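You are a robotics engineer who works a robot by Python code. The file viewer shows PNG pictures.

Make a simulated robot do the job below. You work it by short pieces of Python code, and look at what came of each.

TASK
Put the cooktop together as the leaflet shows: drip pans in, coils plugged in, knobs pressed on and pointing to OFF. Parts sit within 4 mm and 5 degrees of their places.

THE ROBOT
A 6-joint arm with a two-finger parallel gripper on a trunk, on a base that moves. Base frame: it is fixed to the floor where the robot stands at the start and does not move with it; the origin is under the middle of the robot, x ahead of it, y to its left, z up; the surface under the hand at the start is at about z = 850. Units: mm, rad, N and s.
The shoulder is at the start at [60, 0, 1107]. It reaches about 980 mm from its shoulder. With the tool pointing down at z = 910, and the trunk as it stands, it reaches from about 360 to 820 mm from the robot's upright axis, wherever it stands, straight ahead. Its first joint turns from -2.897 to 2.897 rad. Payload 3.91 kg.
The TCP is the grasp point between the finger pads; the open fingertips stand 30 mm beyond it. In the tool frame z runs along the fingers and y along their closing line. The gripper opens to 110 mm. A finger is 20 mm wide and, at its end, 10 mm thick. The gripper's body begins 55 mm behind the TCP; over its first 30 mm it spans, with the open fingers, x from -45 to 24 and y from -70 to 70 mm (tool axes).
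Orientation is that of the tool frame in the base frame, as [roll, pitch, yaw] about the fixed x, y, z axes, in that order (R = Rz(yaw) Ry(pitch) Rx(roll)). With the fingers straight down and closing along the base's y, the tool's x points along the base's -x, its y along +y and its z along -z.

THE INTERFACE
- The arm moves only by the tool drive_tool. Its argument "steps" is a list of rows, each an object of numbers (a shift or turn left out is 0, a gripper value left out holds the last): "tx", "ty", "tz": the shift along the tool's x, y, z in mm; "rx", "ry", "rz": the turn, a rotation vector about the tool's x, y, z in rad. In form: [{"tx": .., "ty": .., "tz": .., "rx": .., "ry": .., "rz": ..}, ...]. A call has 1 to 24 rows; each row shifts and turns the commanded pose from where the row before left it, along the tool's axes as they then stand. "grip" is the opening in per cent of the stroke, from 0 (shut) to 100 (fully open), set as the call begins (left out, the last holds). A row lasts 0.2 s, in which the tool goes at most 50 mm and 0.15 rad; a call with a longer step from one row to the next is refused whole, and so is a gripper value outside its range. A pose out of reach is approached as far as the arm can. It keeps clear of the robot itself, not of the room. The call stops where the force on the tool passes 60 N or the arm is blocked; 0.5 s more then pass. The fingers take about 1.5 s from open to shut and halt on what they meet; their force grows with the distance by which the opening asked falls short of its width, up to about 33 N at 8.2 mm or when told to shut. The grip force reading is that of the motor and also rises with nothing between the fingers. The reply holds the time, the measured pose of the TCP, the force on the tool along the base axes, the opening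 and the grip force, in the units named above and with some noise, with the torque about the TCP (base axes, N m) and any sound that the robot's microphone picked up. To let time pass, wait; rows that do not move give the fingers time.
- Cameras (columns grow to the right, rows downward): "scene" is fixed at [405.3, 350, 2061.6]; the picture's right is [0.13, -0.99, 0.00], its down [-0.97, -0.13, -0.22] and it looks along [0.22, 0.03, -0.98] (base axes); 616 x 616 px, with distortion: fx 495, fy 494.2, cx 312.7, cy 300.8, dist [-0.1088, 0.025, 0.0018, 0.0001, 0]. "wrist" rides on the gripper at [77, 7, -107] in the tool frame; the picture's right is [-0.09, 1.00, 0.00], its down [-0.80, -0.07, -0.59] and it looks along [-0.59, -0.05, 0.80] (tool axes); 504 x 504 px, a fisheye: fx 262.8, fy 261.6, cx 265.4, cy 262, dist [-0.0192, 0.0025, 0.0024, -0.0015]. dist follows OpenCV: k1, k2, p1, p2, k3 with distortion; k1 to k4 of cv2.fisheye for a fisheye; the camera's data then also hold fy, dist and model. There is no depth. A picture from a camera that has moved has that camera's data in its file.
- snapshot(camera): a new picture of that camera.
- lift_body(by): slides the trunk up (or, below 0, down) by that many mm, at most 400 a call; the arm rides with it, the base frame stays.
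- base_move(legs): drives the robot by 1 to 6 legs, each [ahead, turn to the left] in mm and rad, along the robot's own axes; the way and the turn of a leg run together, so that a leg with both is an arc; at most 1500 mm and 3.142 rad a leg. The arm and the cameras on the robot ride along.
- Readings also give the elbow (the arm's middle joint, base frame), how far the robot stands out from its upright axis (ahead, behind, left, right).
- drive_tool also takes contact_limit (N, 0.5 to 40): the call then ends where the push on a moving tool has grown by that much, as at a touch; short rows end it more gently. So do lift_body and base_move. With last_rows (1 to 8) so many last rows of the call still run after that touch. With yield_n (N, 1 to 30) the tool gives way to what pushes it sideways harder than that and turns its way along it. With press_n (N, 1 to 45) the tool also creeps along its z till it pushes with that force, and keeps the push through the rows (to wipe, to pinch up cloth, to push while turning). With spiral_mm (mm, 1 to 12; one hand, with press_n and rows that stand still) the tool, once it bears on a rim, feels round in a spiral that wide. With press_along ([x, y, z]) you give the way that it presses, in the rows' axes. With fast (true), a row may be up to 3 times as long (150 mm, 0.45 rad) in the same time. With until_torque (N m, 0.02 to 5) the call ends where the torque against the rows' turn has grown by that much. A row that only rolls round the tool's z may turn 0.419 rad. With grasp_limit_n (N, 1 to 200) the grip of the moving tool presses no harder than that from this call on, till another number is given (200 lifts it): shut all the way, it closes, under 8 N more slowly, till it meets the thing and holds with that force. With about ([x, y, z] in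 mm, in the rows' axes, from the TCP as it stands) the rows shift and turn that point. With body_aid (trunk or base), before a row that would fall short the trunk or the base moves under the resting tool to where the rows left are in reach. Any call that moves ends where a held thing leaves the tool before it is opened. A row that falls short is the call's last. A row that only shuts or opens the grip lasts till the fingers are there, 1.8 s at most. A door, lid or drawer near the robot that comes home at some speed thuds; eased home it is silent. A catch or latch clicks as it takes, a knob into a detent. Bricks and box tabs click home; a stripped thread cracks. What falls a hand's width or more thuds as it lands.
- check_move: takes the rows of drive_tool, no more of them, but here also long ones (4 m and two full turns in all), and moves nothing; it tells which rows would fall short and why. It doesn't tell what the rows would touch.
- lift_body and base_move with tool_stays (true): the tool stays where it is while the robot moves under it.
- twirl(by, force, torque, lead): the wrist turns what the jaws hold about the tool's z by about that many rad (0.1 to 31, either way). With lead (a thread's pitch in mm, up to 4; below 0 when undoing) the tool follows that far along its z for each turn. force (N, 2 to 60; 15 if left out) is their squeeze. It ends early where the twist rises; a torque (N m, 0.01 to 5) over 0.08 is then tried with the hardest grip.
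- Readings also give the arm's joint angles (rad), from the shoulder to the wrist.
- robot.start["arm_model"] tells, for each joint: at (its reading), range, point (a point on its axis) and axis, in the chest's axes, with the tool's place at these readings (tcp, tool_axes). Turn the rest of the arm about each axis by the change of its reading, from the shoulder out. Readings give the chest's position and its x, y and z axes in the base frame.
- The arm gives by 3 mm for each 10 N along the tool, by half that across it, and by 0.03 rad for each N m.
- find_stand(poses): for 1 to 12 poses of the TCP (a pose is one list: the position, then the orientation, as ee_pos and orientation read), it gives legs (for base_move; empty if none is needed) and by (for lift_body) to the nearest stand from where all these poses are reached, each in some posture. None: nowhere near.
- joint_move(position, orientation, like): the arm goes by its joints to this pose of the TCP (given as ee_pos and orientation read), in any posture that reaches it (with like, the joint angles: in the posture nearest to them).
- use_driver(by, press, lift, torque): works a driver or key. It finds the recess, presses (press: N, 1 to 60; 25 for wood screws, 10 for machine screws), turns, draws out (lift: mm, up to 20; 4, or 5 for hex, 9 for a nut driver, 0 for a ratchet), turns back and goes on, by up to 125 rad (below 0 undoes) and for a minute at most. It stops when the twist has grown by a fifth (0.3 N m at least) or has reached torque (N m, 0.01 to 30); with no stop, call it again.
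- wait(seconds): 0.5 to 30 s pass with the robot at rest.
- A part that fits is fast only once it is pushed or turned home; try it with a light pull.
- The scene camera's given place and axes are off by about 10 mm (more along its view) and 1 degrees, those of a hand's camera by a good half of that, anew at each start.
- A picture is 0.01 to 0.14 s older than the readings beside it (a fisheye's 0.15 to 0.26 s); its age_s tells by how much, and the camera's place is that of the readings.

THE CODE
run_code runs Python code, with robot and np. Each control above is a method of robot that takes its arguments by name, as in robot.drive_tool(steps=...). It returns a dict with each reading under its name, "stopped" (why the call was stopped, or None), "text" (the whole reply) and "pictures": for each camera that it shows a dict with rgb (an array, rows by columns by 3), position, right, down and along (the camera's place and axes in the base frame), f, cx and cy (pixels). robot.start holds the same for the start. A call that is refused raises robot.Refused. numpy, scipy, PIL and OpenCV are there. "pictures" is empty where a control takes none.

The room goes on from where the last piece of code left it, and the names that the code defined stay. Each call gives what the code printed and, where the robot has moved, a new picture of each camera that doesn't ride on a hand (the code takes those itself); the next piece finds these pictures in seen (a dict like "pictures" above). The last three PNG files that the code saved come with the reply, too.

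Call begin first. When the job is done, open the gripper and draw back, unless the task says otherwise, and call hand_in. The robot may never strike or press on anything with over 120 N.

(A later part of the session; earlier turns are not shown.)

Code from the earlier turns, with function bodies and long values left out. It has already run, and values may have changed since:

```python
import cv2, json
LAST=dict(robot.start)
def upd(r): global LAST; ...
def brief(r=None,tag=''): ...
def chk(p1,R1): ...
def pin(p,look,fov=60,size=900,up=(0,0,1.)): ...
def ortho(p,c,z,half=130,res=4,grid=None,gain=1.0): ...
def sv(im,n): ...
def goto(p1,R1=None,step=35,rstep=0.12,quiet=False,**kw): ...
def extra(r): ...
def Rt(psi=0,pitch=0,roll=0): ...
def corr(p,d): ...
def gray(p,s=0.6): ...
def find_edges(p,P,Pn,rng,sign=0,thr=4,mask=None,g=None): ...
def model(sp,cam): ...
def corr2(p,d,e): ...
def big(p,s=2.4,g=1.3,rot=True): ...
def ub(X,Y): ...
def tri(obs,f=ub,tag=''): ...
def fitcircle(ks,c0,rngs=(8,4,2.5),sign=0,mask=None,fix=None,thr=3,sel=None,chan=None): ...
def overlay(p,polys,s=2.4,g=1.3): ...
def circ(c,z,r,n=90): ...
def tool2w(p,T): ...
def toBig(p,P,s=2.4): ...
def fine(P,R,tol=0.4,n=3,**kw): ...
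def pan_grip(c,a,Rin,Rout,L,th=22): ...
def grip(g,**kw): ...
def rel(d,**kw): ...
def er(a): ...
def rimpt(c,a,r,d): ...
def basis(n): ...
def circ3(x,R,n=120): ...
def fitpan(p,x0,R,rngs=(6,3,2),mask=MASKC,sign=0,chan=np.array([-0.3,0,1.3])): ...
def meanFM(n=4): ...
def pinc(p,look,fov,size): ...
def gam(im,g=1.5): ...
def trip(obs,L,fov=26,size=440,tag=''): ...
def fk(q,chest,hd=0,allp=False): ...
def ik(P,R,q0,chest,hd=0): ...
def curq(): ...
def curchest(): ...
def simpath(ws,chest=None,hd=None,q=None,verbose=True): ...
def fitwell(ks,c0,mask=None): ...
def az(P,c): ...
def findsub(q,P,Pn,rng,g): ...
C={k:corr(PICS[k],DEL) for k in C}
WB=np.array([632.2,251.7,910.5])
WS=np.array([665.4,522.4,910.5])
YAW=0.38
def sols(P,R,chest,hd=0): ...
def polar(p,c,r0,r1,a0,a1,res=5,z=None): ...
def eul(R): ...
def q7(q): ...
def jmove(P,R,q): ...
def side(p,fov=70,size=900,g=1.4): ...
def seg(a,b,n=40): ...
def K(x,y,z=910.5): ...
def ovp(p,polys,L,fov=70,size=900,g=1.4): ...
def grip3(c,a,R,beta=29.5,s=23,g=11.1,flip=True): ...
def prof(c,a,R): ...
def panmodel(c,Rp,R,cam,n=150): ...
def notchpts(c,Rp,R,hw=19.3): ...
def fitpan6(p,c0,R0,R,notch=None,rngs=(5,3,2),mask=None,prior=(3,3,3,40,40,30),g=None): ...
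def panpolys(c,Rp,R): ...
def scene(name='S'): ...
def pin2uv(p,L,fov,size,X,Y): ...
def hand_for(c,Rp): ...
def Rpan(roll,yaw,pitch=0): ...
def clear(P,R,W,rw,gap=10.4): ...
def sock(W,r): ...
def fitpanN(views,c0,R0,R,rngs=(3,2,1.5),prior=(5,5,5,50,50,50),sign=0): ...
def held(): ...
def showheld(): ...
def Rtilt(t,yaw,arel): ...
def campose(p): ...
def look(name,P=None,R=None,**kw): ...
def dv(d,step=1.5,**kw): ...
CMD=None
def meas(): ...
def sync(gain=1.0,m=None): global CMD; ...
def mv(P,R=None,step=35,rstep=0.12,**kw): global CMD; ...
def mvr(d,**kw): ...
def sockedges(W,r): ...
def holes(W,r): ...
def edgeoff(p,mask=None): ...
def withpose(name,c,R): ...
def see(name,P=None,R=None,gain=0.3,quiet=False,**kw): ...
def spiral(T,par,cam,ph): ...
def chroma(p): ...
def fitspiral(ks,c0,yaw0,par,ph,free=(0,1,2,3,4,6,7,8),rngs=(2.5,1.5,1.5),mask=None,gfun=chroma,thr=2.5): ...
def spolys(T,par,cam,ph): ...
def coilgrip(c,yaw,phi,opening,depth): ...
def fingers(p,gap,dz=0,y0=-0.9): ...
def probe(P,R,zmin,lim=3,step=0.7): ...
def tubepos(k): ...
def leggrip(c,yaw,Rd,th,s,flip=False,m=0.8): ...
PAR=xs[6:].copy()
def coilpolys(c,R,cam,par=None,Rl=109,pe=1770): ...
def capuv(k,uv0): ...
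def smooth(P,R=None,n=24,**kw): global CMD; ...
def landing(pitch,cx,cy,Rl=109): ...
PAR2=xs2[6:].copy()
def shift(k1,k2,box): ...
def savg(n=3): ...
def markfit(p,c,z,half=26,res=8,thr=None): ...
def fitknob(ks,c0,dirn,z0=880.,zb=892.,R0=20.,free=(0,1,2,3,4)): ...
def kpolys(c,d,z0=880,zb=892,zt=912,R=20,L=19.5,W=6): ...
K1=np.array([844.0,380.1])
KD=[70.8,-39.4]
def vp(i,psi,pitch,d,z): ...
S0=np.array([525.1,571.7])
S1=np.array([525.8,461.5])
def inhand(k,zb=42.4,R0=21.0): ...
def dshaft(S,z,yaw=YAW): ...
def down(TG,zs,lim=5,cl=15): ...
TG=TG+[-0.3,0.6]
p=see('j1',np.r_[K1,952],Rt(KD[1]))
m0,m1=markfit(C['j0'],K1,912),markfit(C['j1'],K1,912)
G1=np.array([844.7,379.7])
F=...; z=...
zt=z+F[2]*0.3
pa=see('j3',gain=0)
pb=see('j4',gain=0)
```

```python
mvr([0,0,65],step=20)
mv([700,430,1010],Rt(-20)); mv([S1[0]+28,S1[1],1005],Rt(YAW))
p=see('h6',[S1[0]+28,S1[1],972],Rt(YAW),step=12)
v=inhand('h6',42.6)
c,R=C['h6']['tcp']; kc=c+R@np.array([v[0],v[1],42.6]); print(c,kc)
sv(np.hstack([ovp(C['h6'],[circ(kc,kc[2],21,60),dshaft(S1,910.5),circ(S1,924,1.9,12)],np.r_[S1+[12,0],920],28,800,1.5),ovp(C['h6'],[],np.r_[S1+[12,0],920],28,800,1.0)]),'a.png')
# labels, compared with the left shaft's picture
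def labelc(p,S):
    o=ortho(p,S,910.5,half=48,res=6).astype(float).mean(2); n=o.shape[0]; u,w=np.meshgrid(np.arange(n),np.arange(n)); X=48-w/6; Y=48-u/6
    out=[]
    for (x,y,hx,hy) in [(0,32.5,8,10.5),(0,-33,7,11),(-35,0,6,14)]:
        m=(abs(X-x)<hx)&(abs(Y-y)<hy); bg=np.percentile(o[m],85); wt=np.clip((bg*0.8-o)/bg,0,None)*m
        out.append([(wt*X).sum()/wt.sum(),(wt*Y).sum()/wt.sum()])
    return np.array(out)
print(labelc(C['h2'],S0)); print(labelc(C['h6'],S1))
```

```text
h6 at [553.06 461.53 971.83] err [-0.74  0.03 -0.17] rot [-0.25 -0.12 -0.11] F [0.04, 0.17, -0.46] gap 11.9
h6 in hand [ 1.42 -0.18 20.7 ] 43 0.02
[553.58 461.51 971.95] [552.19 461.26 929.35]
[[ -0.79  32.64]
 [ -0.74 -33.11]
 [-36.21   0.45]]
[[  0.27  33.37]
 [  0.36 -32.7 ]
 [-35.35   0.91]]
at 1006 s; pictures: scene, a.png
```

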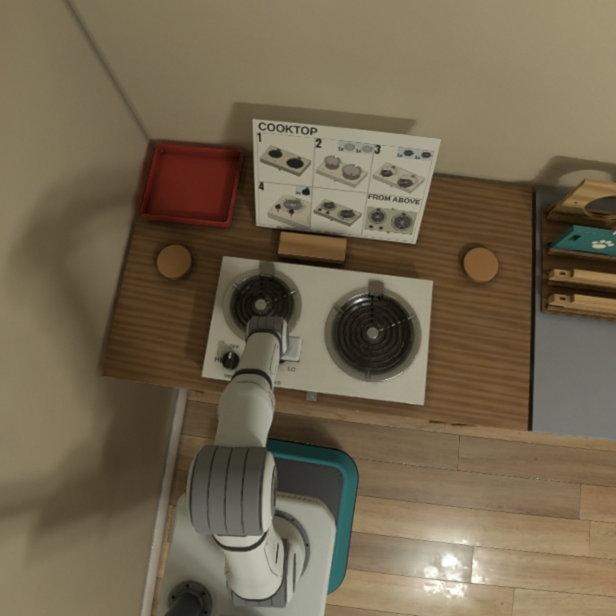

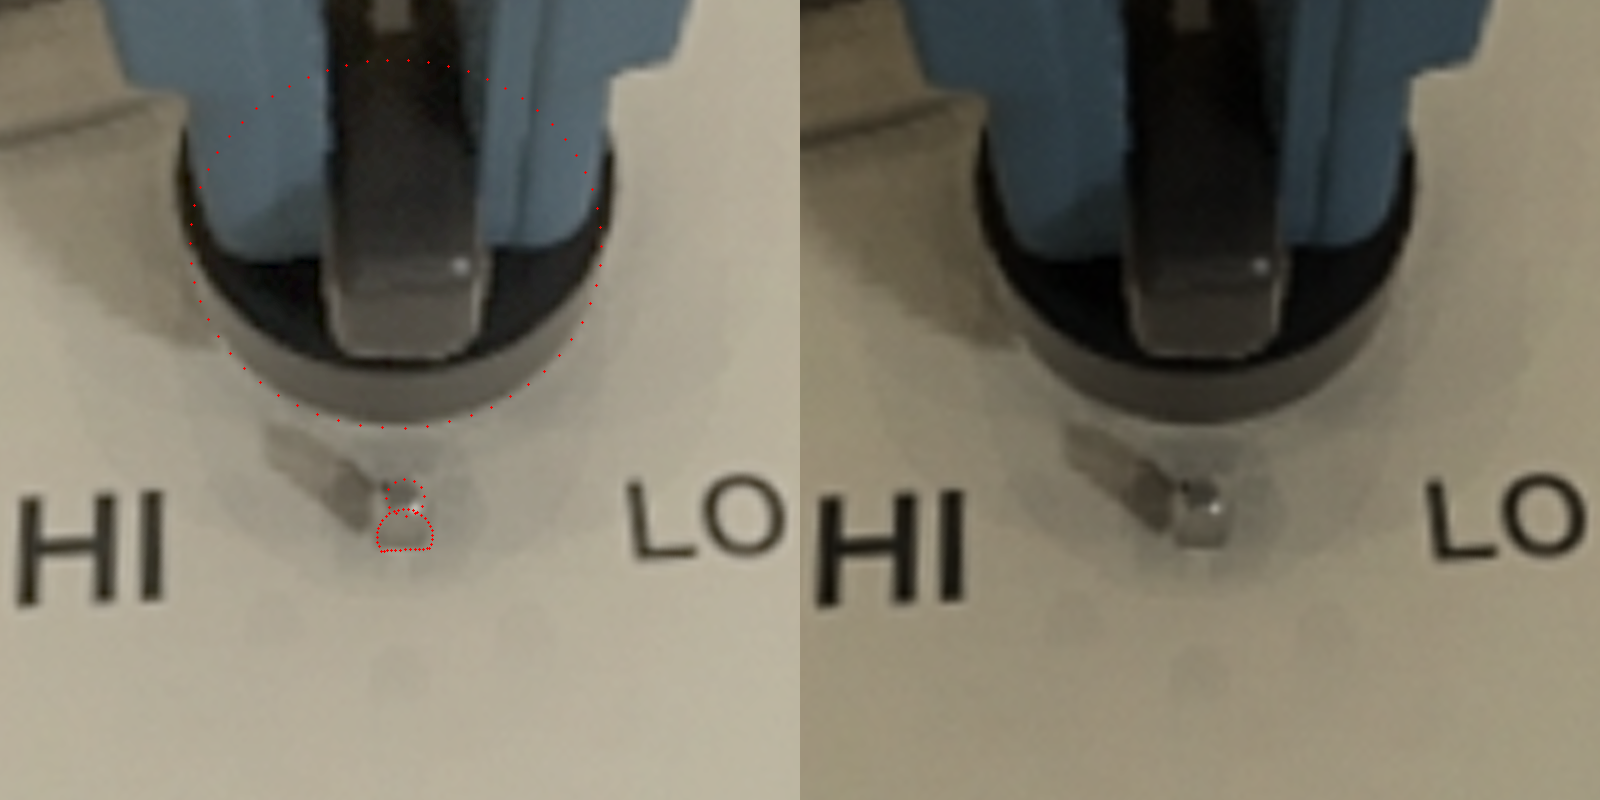

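```python
TG=np.array([527.4,462.4])
mv(np.r_[TG,972],Rt(YAW),step=6); mv(np.r_[TG,968],step=2)
down(TG,np.arange(967,955.9,-1))
p=see('h7',gain=0); inhand('h7',42.6); sv(big(p),'a.png')
```

```text
967.0 True [ 0.33 -0.1  -0.3 ] [ 0.02  0.01 -0.03] [528.5, 461.5, 964.7]
966.0 True [-0.48  0.27 -0.06] [-0.01  0.05  0.06] [528.5, 461.5, 964.5]
965.0 True [-0.51 -0.13  3.26] [-0.04  0.03 -0.01] [528.5, 461.5, 964.5]
964.0 True [-0.24 -0.27  5.69] [-0.01  0.05  0.  ] [528.5, 461.4, 964.4]
h7 at [527.44 461.72 965.33] err [ 0.04 -0.68  1.33] rot [ 0.25 -0.09  0.31] F [-0.71, -0.21, 5.65] gap 11.9
h7 in hand [ 1.26 -0.23 20.85] 40 0.03
at 1013 s; pictures: scene, a.png
```

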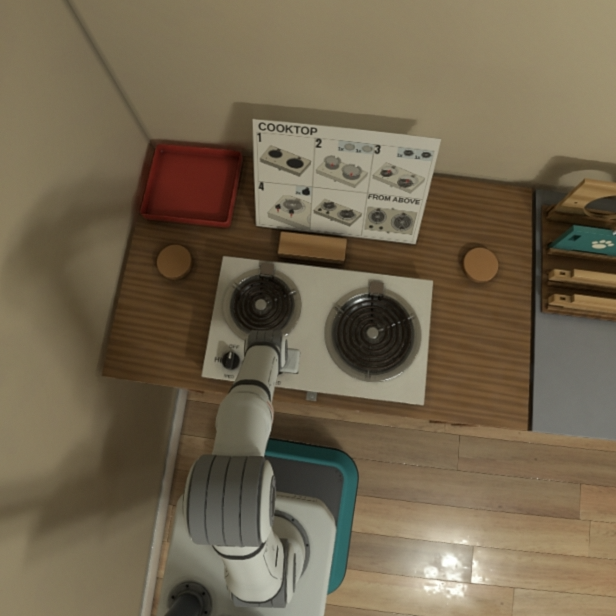

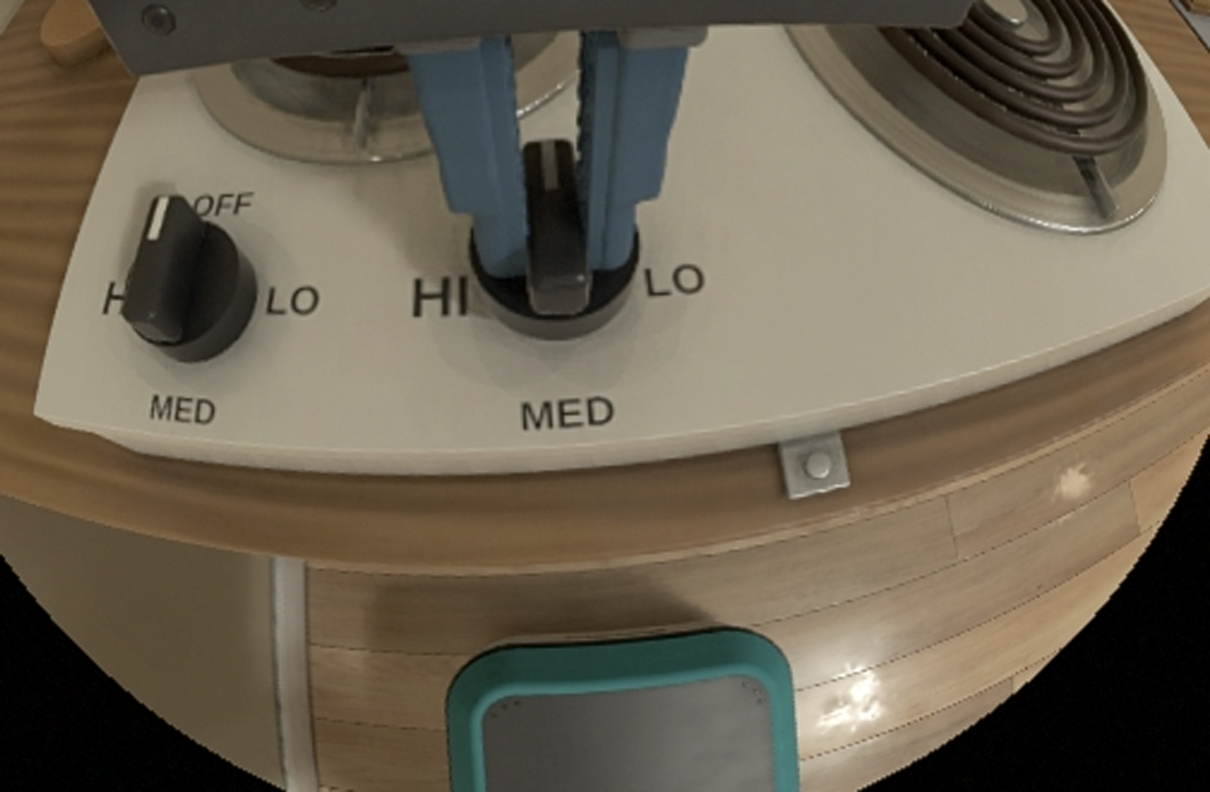

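```python
mv(np.r_[TG,967.3],step=1); print(meanFM(1))
p=see('h8',gain=0); inhand('h8',42.6)
def rel_lab(k,z,zb):
    c,R=C[k]['tcp']; c0=c.copy()
    p=dict(C[k]); p['position']=p['position']+[0,0,z-c[2]]
    v=inhand(k,zb); kc=c+R@np.array([v[0]+v[2]-20.85,v[1],zb])
    o=ortho(p,kc[:2],910.5,half=48,res=6).astype(float).mean(2); n=o.shape[0]; u,w=np.meshgrid(np.arange(n),np.arange(n)); X=48-w/6; Y=48-u/6
    out=[]
    for (x,y,hx,hy) in [(0,37.5,8,5.5),(0,-37.2,7,6),(-36,0,6.5,15)]:
        m=(abs(X-x)<hx)&(abs(Y-y)<hy); bg=np.percentile(o[m],85); wt=np.clip((bg*0.8-o)/bg,0,None)*m
        out.append([(wt*X).sum()/wt.sum(),(wt*Y).sum()/wt.sum()])
    print(k,np.array(out).ravel()); return ortho(p,kc[:2],910.5,half=48,res=6,grid=10)
ims=[rel_lab('h3',955.9,42.4),rel_lab('h4',954.9,42.4),rel_lab('h7',965.9,42.6),rel_lab('h8',967.3,42.6)]
sv(np.vstack([np.hstack(ims[:2]),np.hstack(ims[2:])]),'a.png')
```

```text
(array([-0.15,  0.29, -0.13]), array([-0.02,  0.  ,  0.02]))
h8 at [528.05 461.32 965.82] err [ 0.65 -1.08 -1.48] rot [ 0.16 -0.15  0.28] F [0.03, -0.2, -0.02] gap 11.9
h8 in hand [ 1.31 -0.23 20.82] 40 0.02
h3 in hand [ 0.09 -0.23 20.96] 43 0.05
h3 [  0.8   36.93   0.83 -36.54 -35.15   0.77]
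h4 in hand [ 0.18 -0.22 20.89] 43 0.03
h4 [  1.17  37.12   1.22 -36.85 -34.71   0.54]
h7 in hand [ 1.26 -0.23 20.85] 40 0.03
h7 [ -0.12  37.19  -0.64 -37.23 -36.51   0.01]
h8 in hand [ 1.31 -0.23 20.82] 40 0.02
h8 [ -0.04  37.18  -0.55 -37.43 -36.53   0.01]
at 1015 s; pictures: scene, a.png
```

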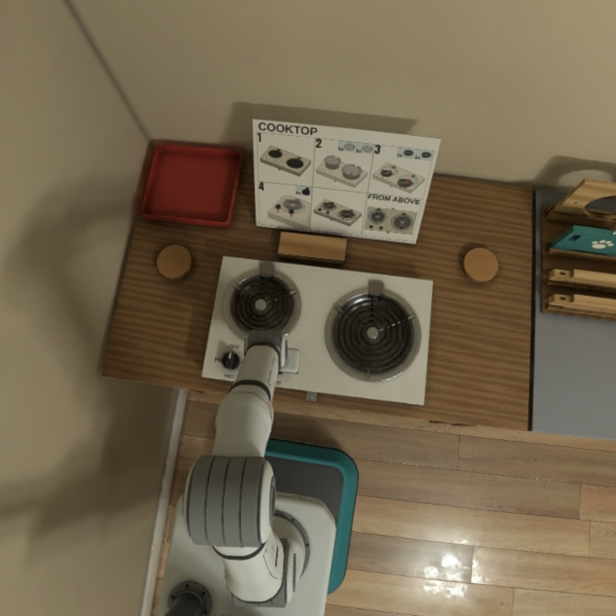

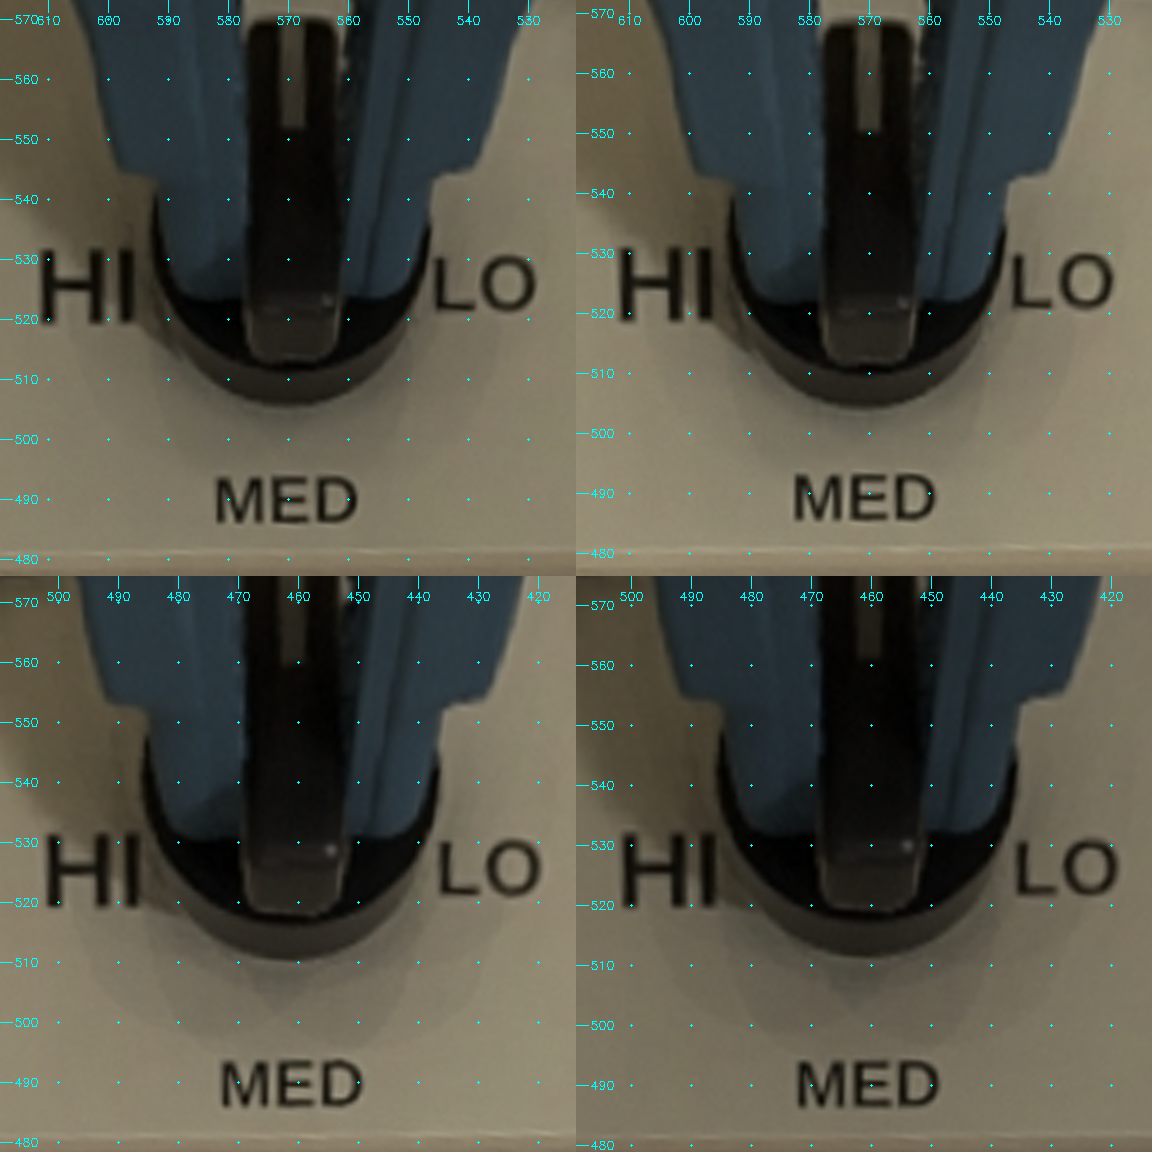

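```python
TG=np.array([526.2,462.0])
mv(np.r_[TG,967.5],step=0.7)
down(TG,np.arange(967,955.9,-1))
p=see('h9',gain=0); o=rel_lab('h9',CMD[0][2]+0.3*LAST['mean force'][2],42.6); sv(big(p),'a.png')
```

```text
967.0 True [-0.14  0.1  -0.11] [ 0.   -0.01  0.  ] [527.0, 461.8, 965.2]
966.0 True [ 0.13  0.36 -0.69] [-0.01  0.   -0.01] [527.0, 461.8, 965.2]
965.0 True [0.28 0.06 0.2 ] [-0.01 -0.01 -0.01] [527.8, 461.6, 964.1]
964.0 True [-0.54 -0.14  0.7 ] [0.01 0.02 0.02] [527.0, 460.6, 963.1]
963.0 True [-0.63 -0.18 -0.11] [-0.04  0.03  0.02] [527.0, 460.3, 961.9]
962.0 True [-0.05 -0.17 -0.27] [0.02 0.04 0.  ] [527.0, 460.3, 961.7]
961.0 True [ 0.    0.1  -0.09] [ 0.01 -0.03  0.  ] [527.5, 460.7, 959.6]
960.0 True [-0.41 -0.11 -0.27] [-0.03  0.07  0.02] [528.3, 462.3, 958.3]
959.0 True [-0.4  -0.14  0.18] [0.01 0.03 0.02] [528.3, 462.3, 958.1]
958.0 True [-0.53 -0.17 -0.11] [-0.01  0.03  0.04] [527.8, 460.4, 956.8]
957.0 True [-0.37 -0.33 -0.21] [-0.02 -0.02  0.02] [527.1, 461.2, 956.1]
956.0 True [-0.4  -0.32 -0.38] [0.   0.04 0.  ] [527.2, 461.8, 954.7]
h9 at [526.73 460.96 955.32] err [ 0.53 -1.04 -0.68] rot [ 0.19 -0.08  0.42] F [-0.63, -0.5, -0.2] gap 11.9
h9 in hand [ 1.15 -0.22 20.95] 43 0.02
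h9 [  0.9   37.31   1.12 -37.37 -35.01   0.04]
at 1030 s; pictures: scene, a.png
```

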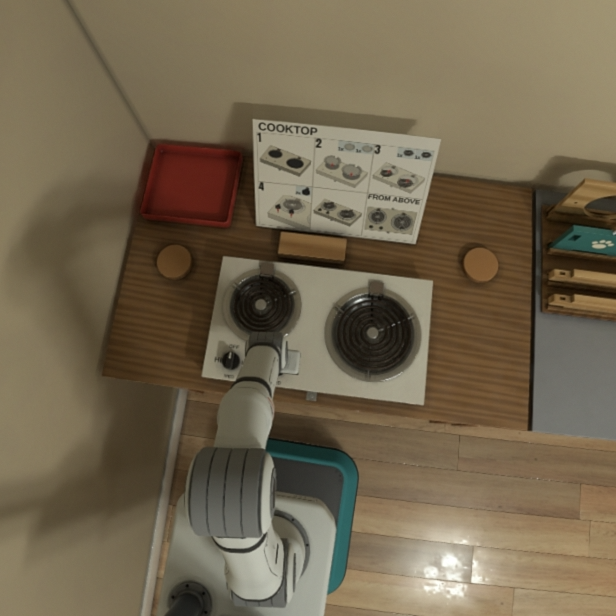

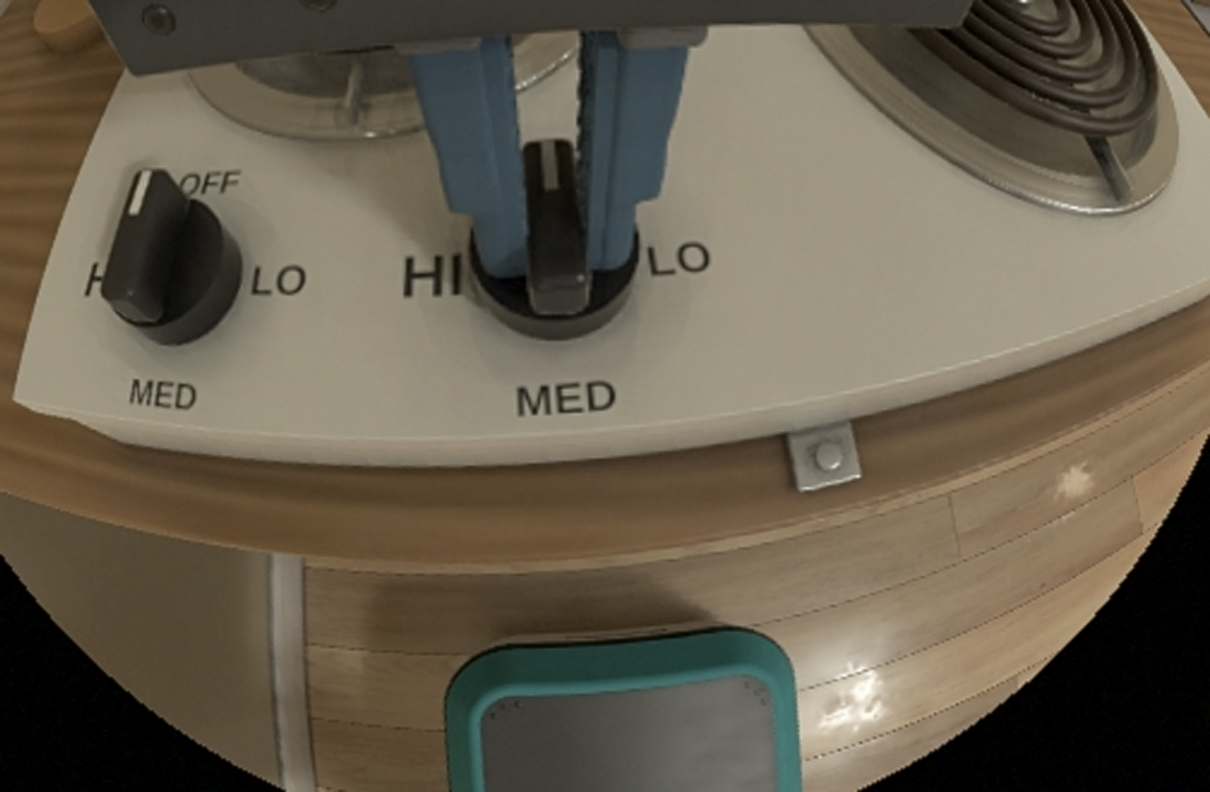

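```python
TG=TG+[-0.2,0]
down(TG,np.arange(955,947.9,-1),lim=10,cl=20)
for z in (954.5,955.5,956.0,956.4):
    mv(np.r_[TG,z],step=1); F,M=meanFM(1); print('pull',z,F,M)
    if F[2]<-2: break
mv(np.r_[TG,954.6],step=1); print(meanFM(1))
```

```text
955.0 True [-0.16  0.25 -0.12] [0.   0.01 0.04] [526.1, 462.1, 953.9]
  >> heard: snap
954.0 True [ 0.24 -0.76  4.48] [-0.08  0.13 -0.01] [526.4, 461.9, 954.3]
953.0 True [-0.46 -0.02  5.79] [-0.03  0.12  0.  ] [526.4, 461.9, 954.3]
952.0 True [-0.49  0.05  8.59] [-0.09  0.13  0.01] [526.4, 461.9, 954.3]
951.0 True [-0.88 -0.18 11.05] [-0.02  0.2   0.01] [526.4, 461.9, 954.3]
pull 954.5 [-0.21 -0.14  3.1 ] [-0.02  0.07  0.01]
pull 955.5 [-0.22  0.14  0.61] [-0.04  0.05 -0.01]
pull 956.0 [ 0.11  0.35 -2.18] [-0.04  0.07  0.01]
(array([-0.9 ,  0.11,  0.5 ]), array([-0.07,  0.05,  0.03]))
at 1040 s; pictures: scene
```

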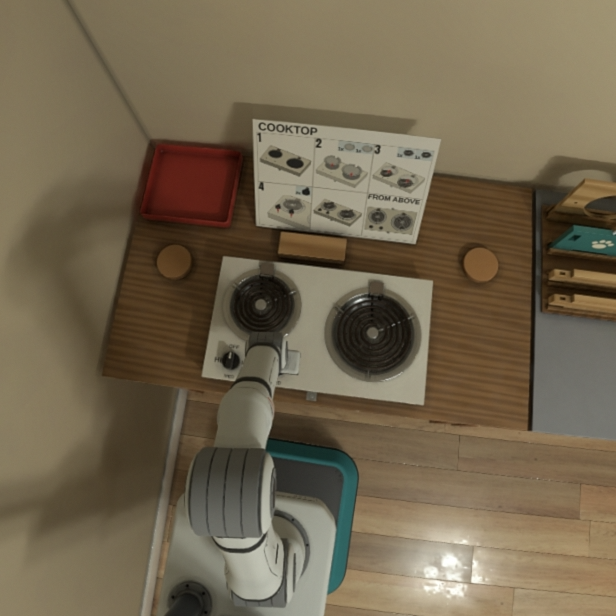

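```python
grip(26)
mv(np.r_[TG,990],step=8); print(meanFM(1))
mv(np.r_[TG,1010]); grip(100)
see('f0',[575,516,1010],Rt(0))
print('knobs',markfit(C['f0'],S0,943.3),markfit(C['f0'],S1,943.3))
see('f1',[660,522,1040],Rt(0)); see('f2',[720,522,1030],Rt(0)); see('f3',[680,470,1030],Rt(-60))
see('f4',[700,251,1060],Rt(0)); see('f5',[640,251,1070],Rt(0)); see('f6',[650,300,1060],Rt(50))
print('small'); fitspiral(['f1','f2','f3'],[666,522.4,926.2],YAW,PAR2,np.arange(0,1400,6.),free=(0,1,2,3,4),gfun=gray,thr=5)
print('big'); fitspiral(['f4','f5','f6'],[632,251,926.2],YAW,PAR,np.arange(0,1760,6.),free=(0,1,2,3,4),gfun=gray,thr=5)
sv(big(C['f0']),'a.png')
sv(np.hstack([ortho(C['f2'],WS[:2],913,half=125,res=3,grid=20,gain=1.3),ortho(C['f4'],WB[:2],913,half=125,res=3,grid=20,gain=1.3)]),'b.png')
```

```text
>> mean force: [-0.16, -0.26, 0.25]
grip p [526.7 460.8 954.2] rpy [ 0.03 -0.06  0.78] F [0.3, 0.7, 0.3] M [-0.02, 0.01, 0.02] gap 28.5 ff 0.0 stop None
(array([-0.14,  0.3 , -0.16]), array([ 0.01,  0.01, -0.01]))
  >> mean force: [-0.03, -0.03, 0.06]
grip p [ 527.6  460.  1008.7] rpy [0.21 0.11 0.38] F [0.4, 0.4, 0.1] M [0.03, 0.02, 0.0] gap 109.8 ff 0.1 stop None
f0 at [ 574.66  516.39 1010.31] err [-0.34  0.39  0.31] rot [0.13 0.16 0.46] F [0.16, 0.02, 0.12] gap 109.8
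knobs [534.16 571.22   0.52  13.43   3.08] [534.56 461.92   0.36  13.28   2.93]
f1 at [ 661.78  522.13 1039.67] err [ 1.78  0.13 -0.33] rot [ 0.08  0.11 -0.11] F [-0.11, 0.2, -0.22] gap 109.8
f2 at [ 720.71  520.63 1028.19] err [ 0.71 -1.37 -1.81] rot [ 0.09  0.1  -0.13] F [0.1, -0.1, -0.45] gap 109.8
f3 at [ 680.22  469.16 1031.75] err [ 0.22 -0.84  1.75] rot [ 0.22 -0.15  0.18] F [0.02, 0.15, -0.05] gap 109.8
f4 at [ 698.78  250.62 1059.65] err [-1.22 -0.38 -0.35] rot [0.02 0.13 0.19] F [-0.48, 0.22, 0.16] gap 109.8
f5 at [ 639.68  251.74 1068.66] err [-0.32  0.74 -1.34] rot [-0.03  0.13  0.2 ] F [-0.19, 0.01, 0.23] gap 109.8
f6 at [ 649.83  300.7  1058.47] err [-0.17  0.7  -1.53] rot [-0.1  -0.03 -0.09] F [-0.23, 0.03, -0.24] gap 109.8
small
[665.37 521.74 927.51  -0.27   0.58   0.38  21.76  11.92   3.62] 346 0.26
big
[632.59 251.48 926.12   0.05  -0.45   0.38  21.68  13.58   3.62] 638 0.26
at 1060 s; pictures: scene, a.png, b.png
```

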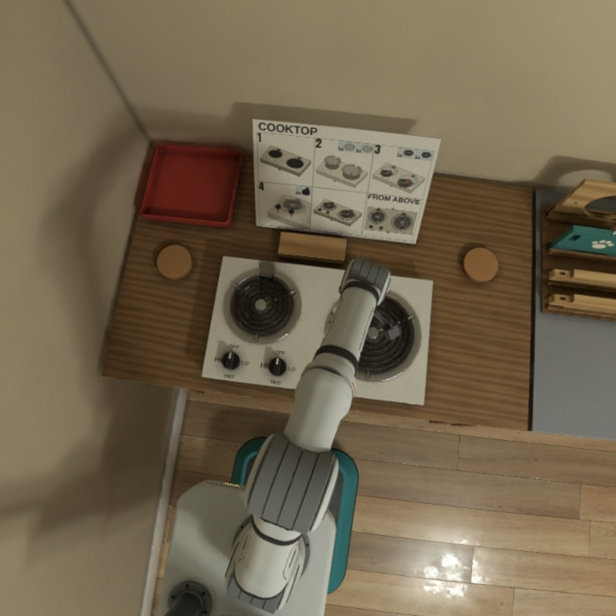

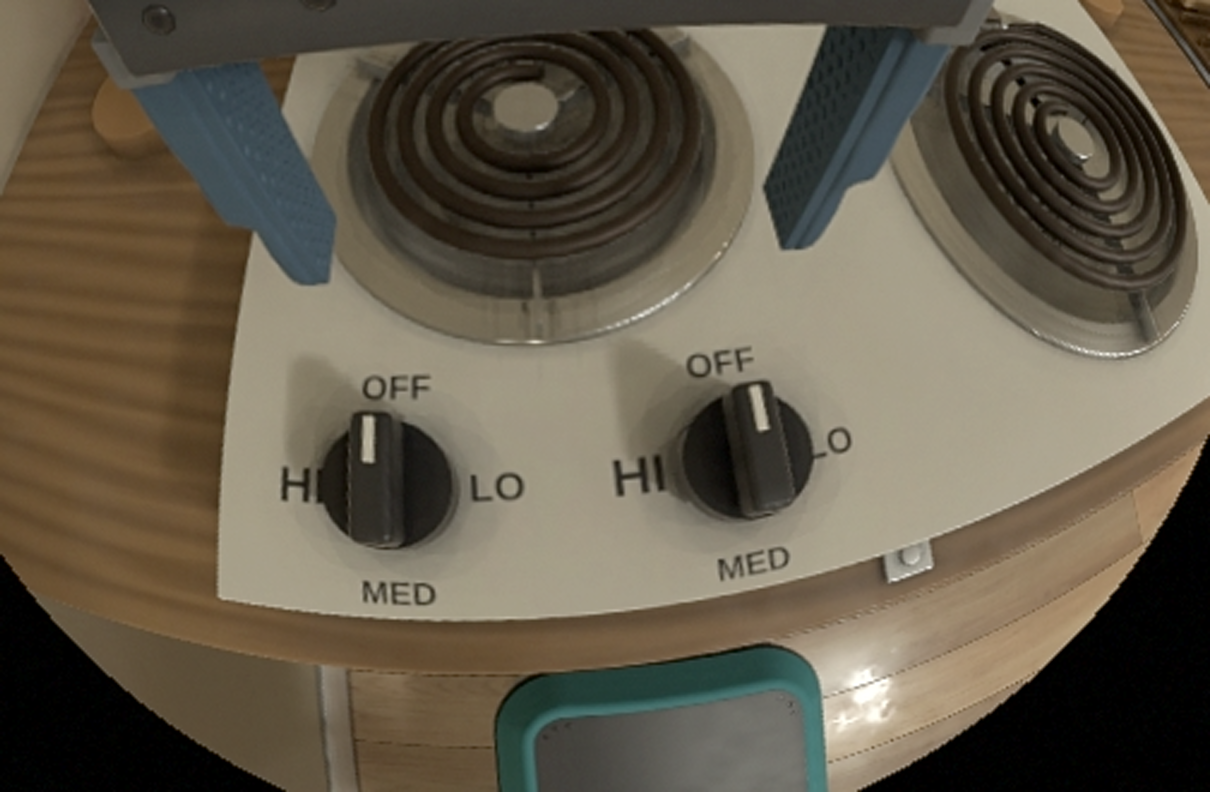

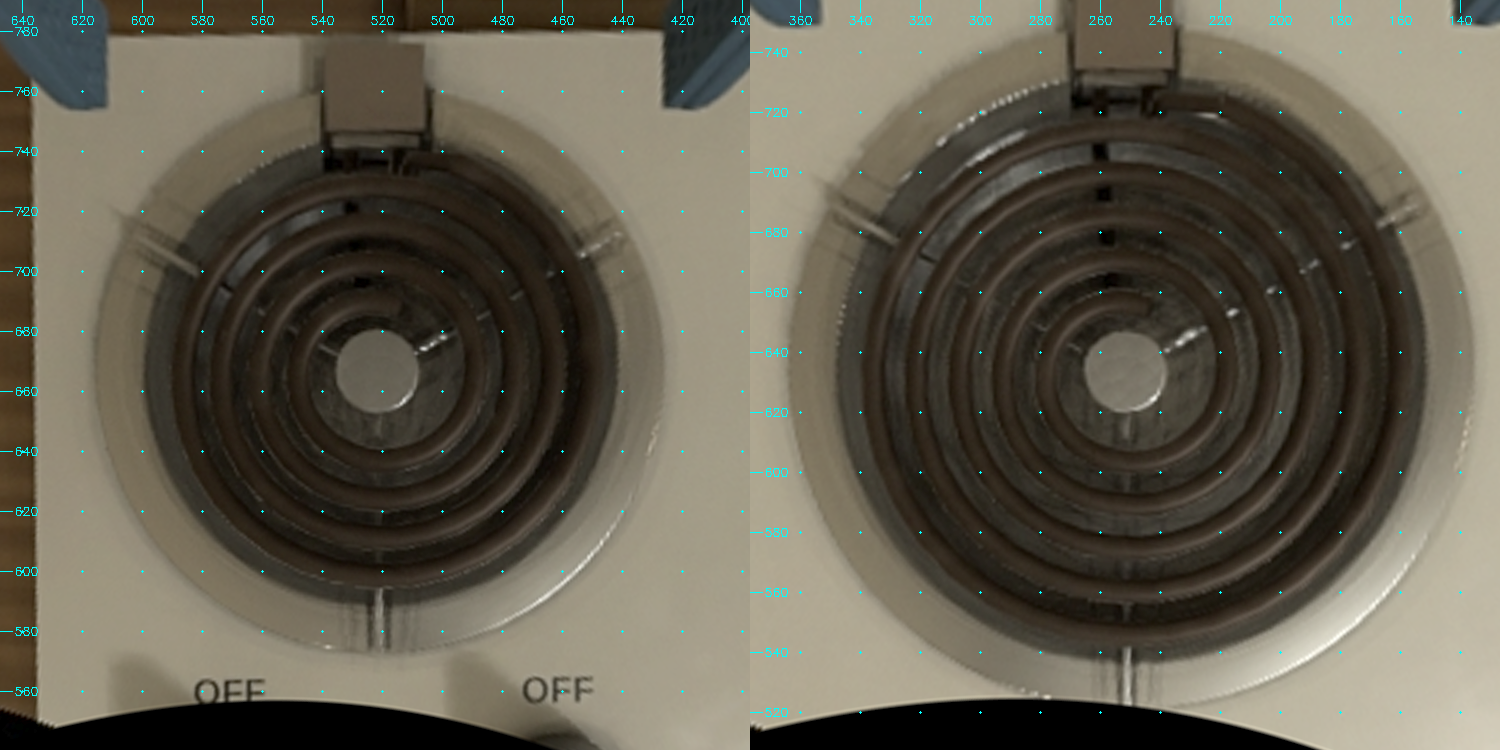

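```python
mv([600,380,1120],Rt(0))
r=upd(robot.base_move(legs=[[-220,0]])); print(r['stopped'],r['ee_pos'])
upd(robot.wait(seconds=2)); print(LAST['text'])
s=savg()
a=robot.start['pictures']['scene']['rgb']
sv(np.hstack([cv2.resize(x[100:440,90:560],None,fx=1.7,fy=1.7,interpolation=cv2.INTER_CUBIC) for x in (a,s['rgb'])]),'a.png')
```

```text
None [380.9, 385.2, 1120.4]
time_s: 1065.9
ee_pos: [381.0, 385.2, 1120.5]
orientation: [-3.14, 0.007, 3.136]
force: [-0.9, -1.2, -0.1]
mean force: [-0.13, 0.2, 0.09]
moment: [0.01, 0.0, 0.0]
finger_gap: 109.8
finger_force: 0.1
joint angles: [0.052, 0.239, 0.0, 1.894, -0.002, 1.002, -0.068]
elbow: [46.3, 409.9, 1490.5]
trunk travel left (down, up): [-536.0, 74.0]
robot x, y, heading: [-143.0, 423.2, -0.022]
stands out: [570.0, 260.0, 263.0, 263.0]
chest position: [-143.3, 421.6, 1110.8]
chest axes: [[0.9997, -0.0227, -0.0001], [0.0227, 0.9997, 0.0], [0.0001, 0.0, 1.0]]
at 1066 s; pictures: scene, a.png
```

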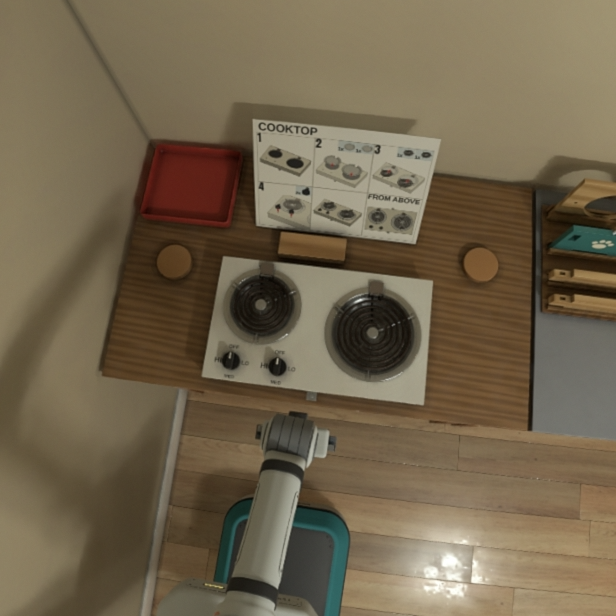

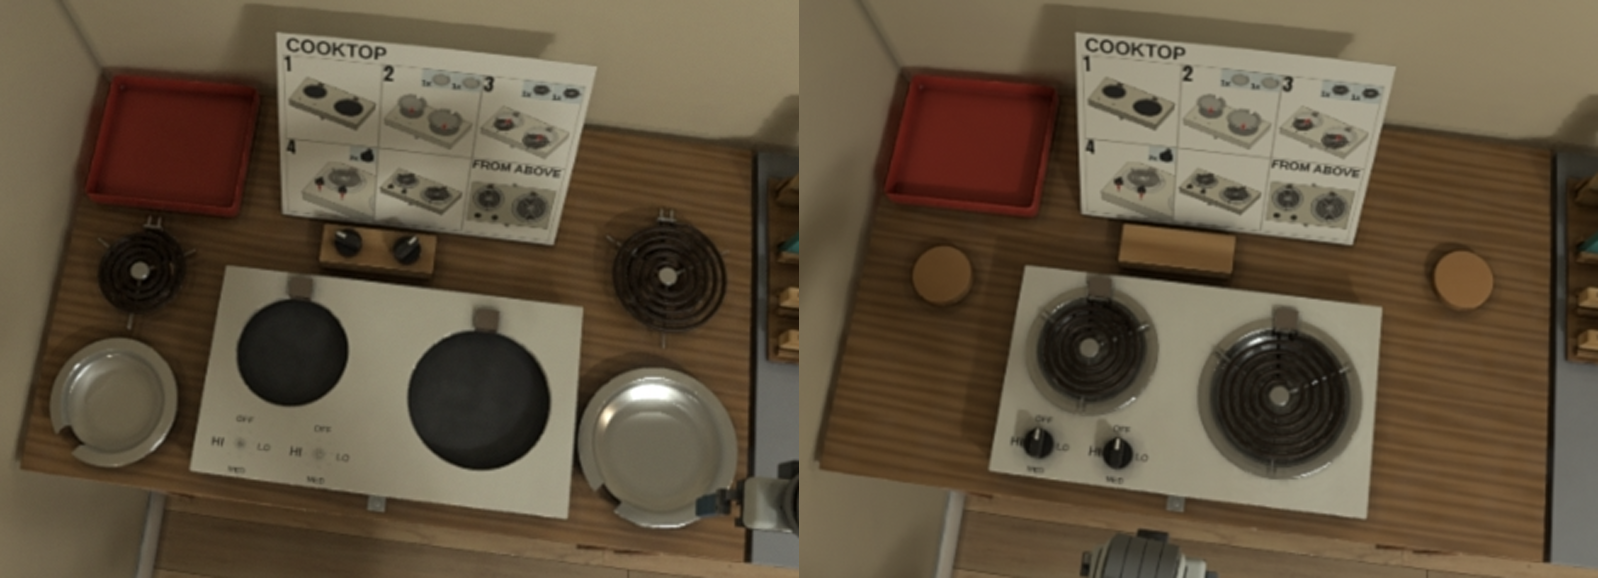

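Request:
hand_in()

```text
Handed in.
```

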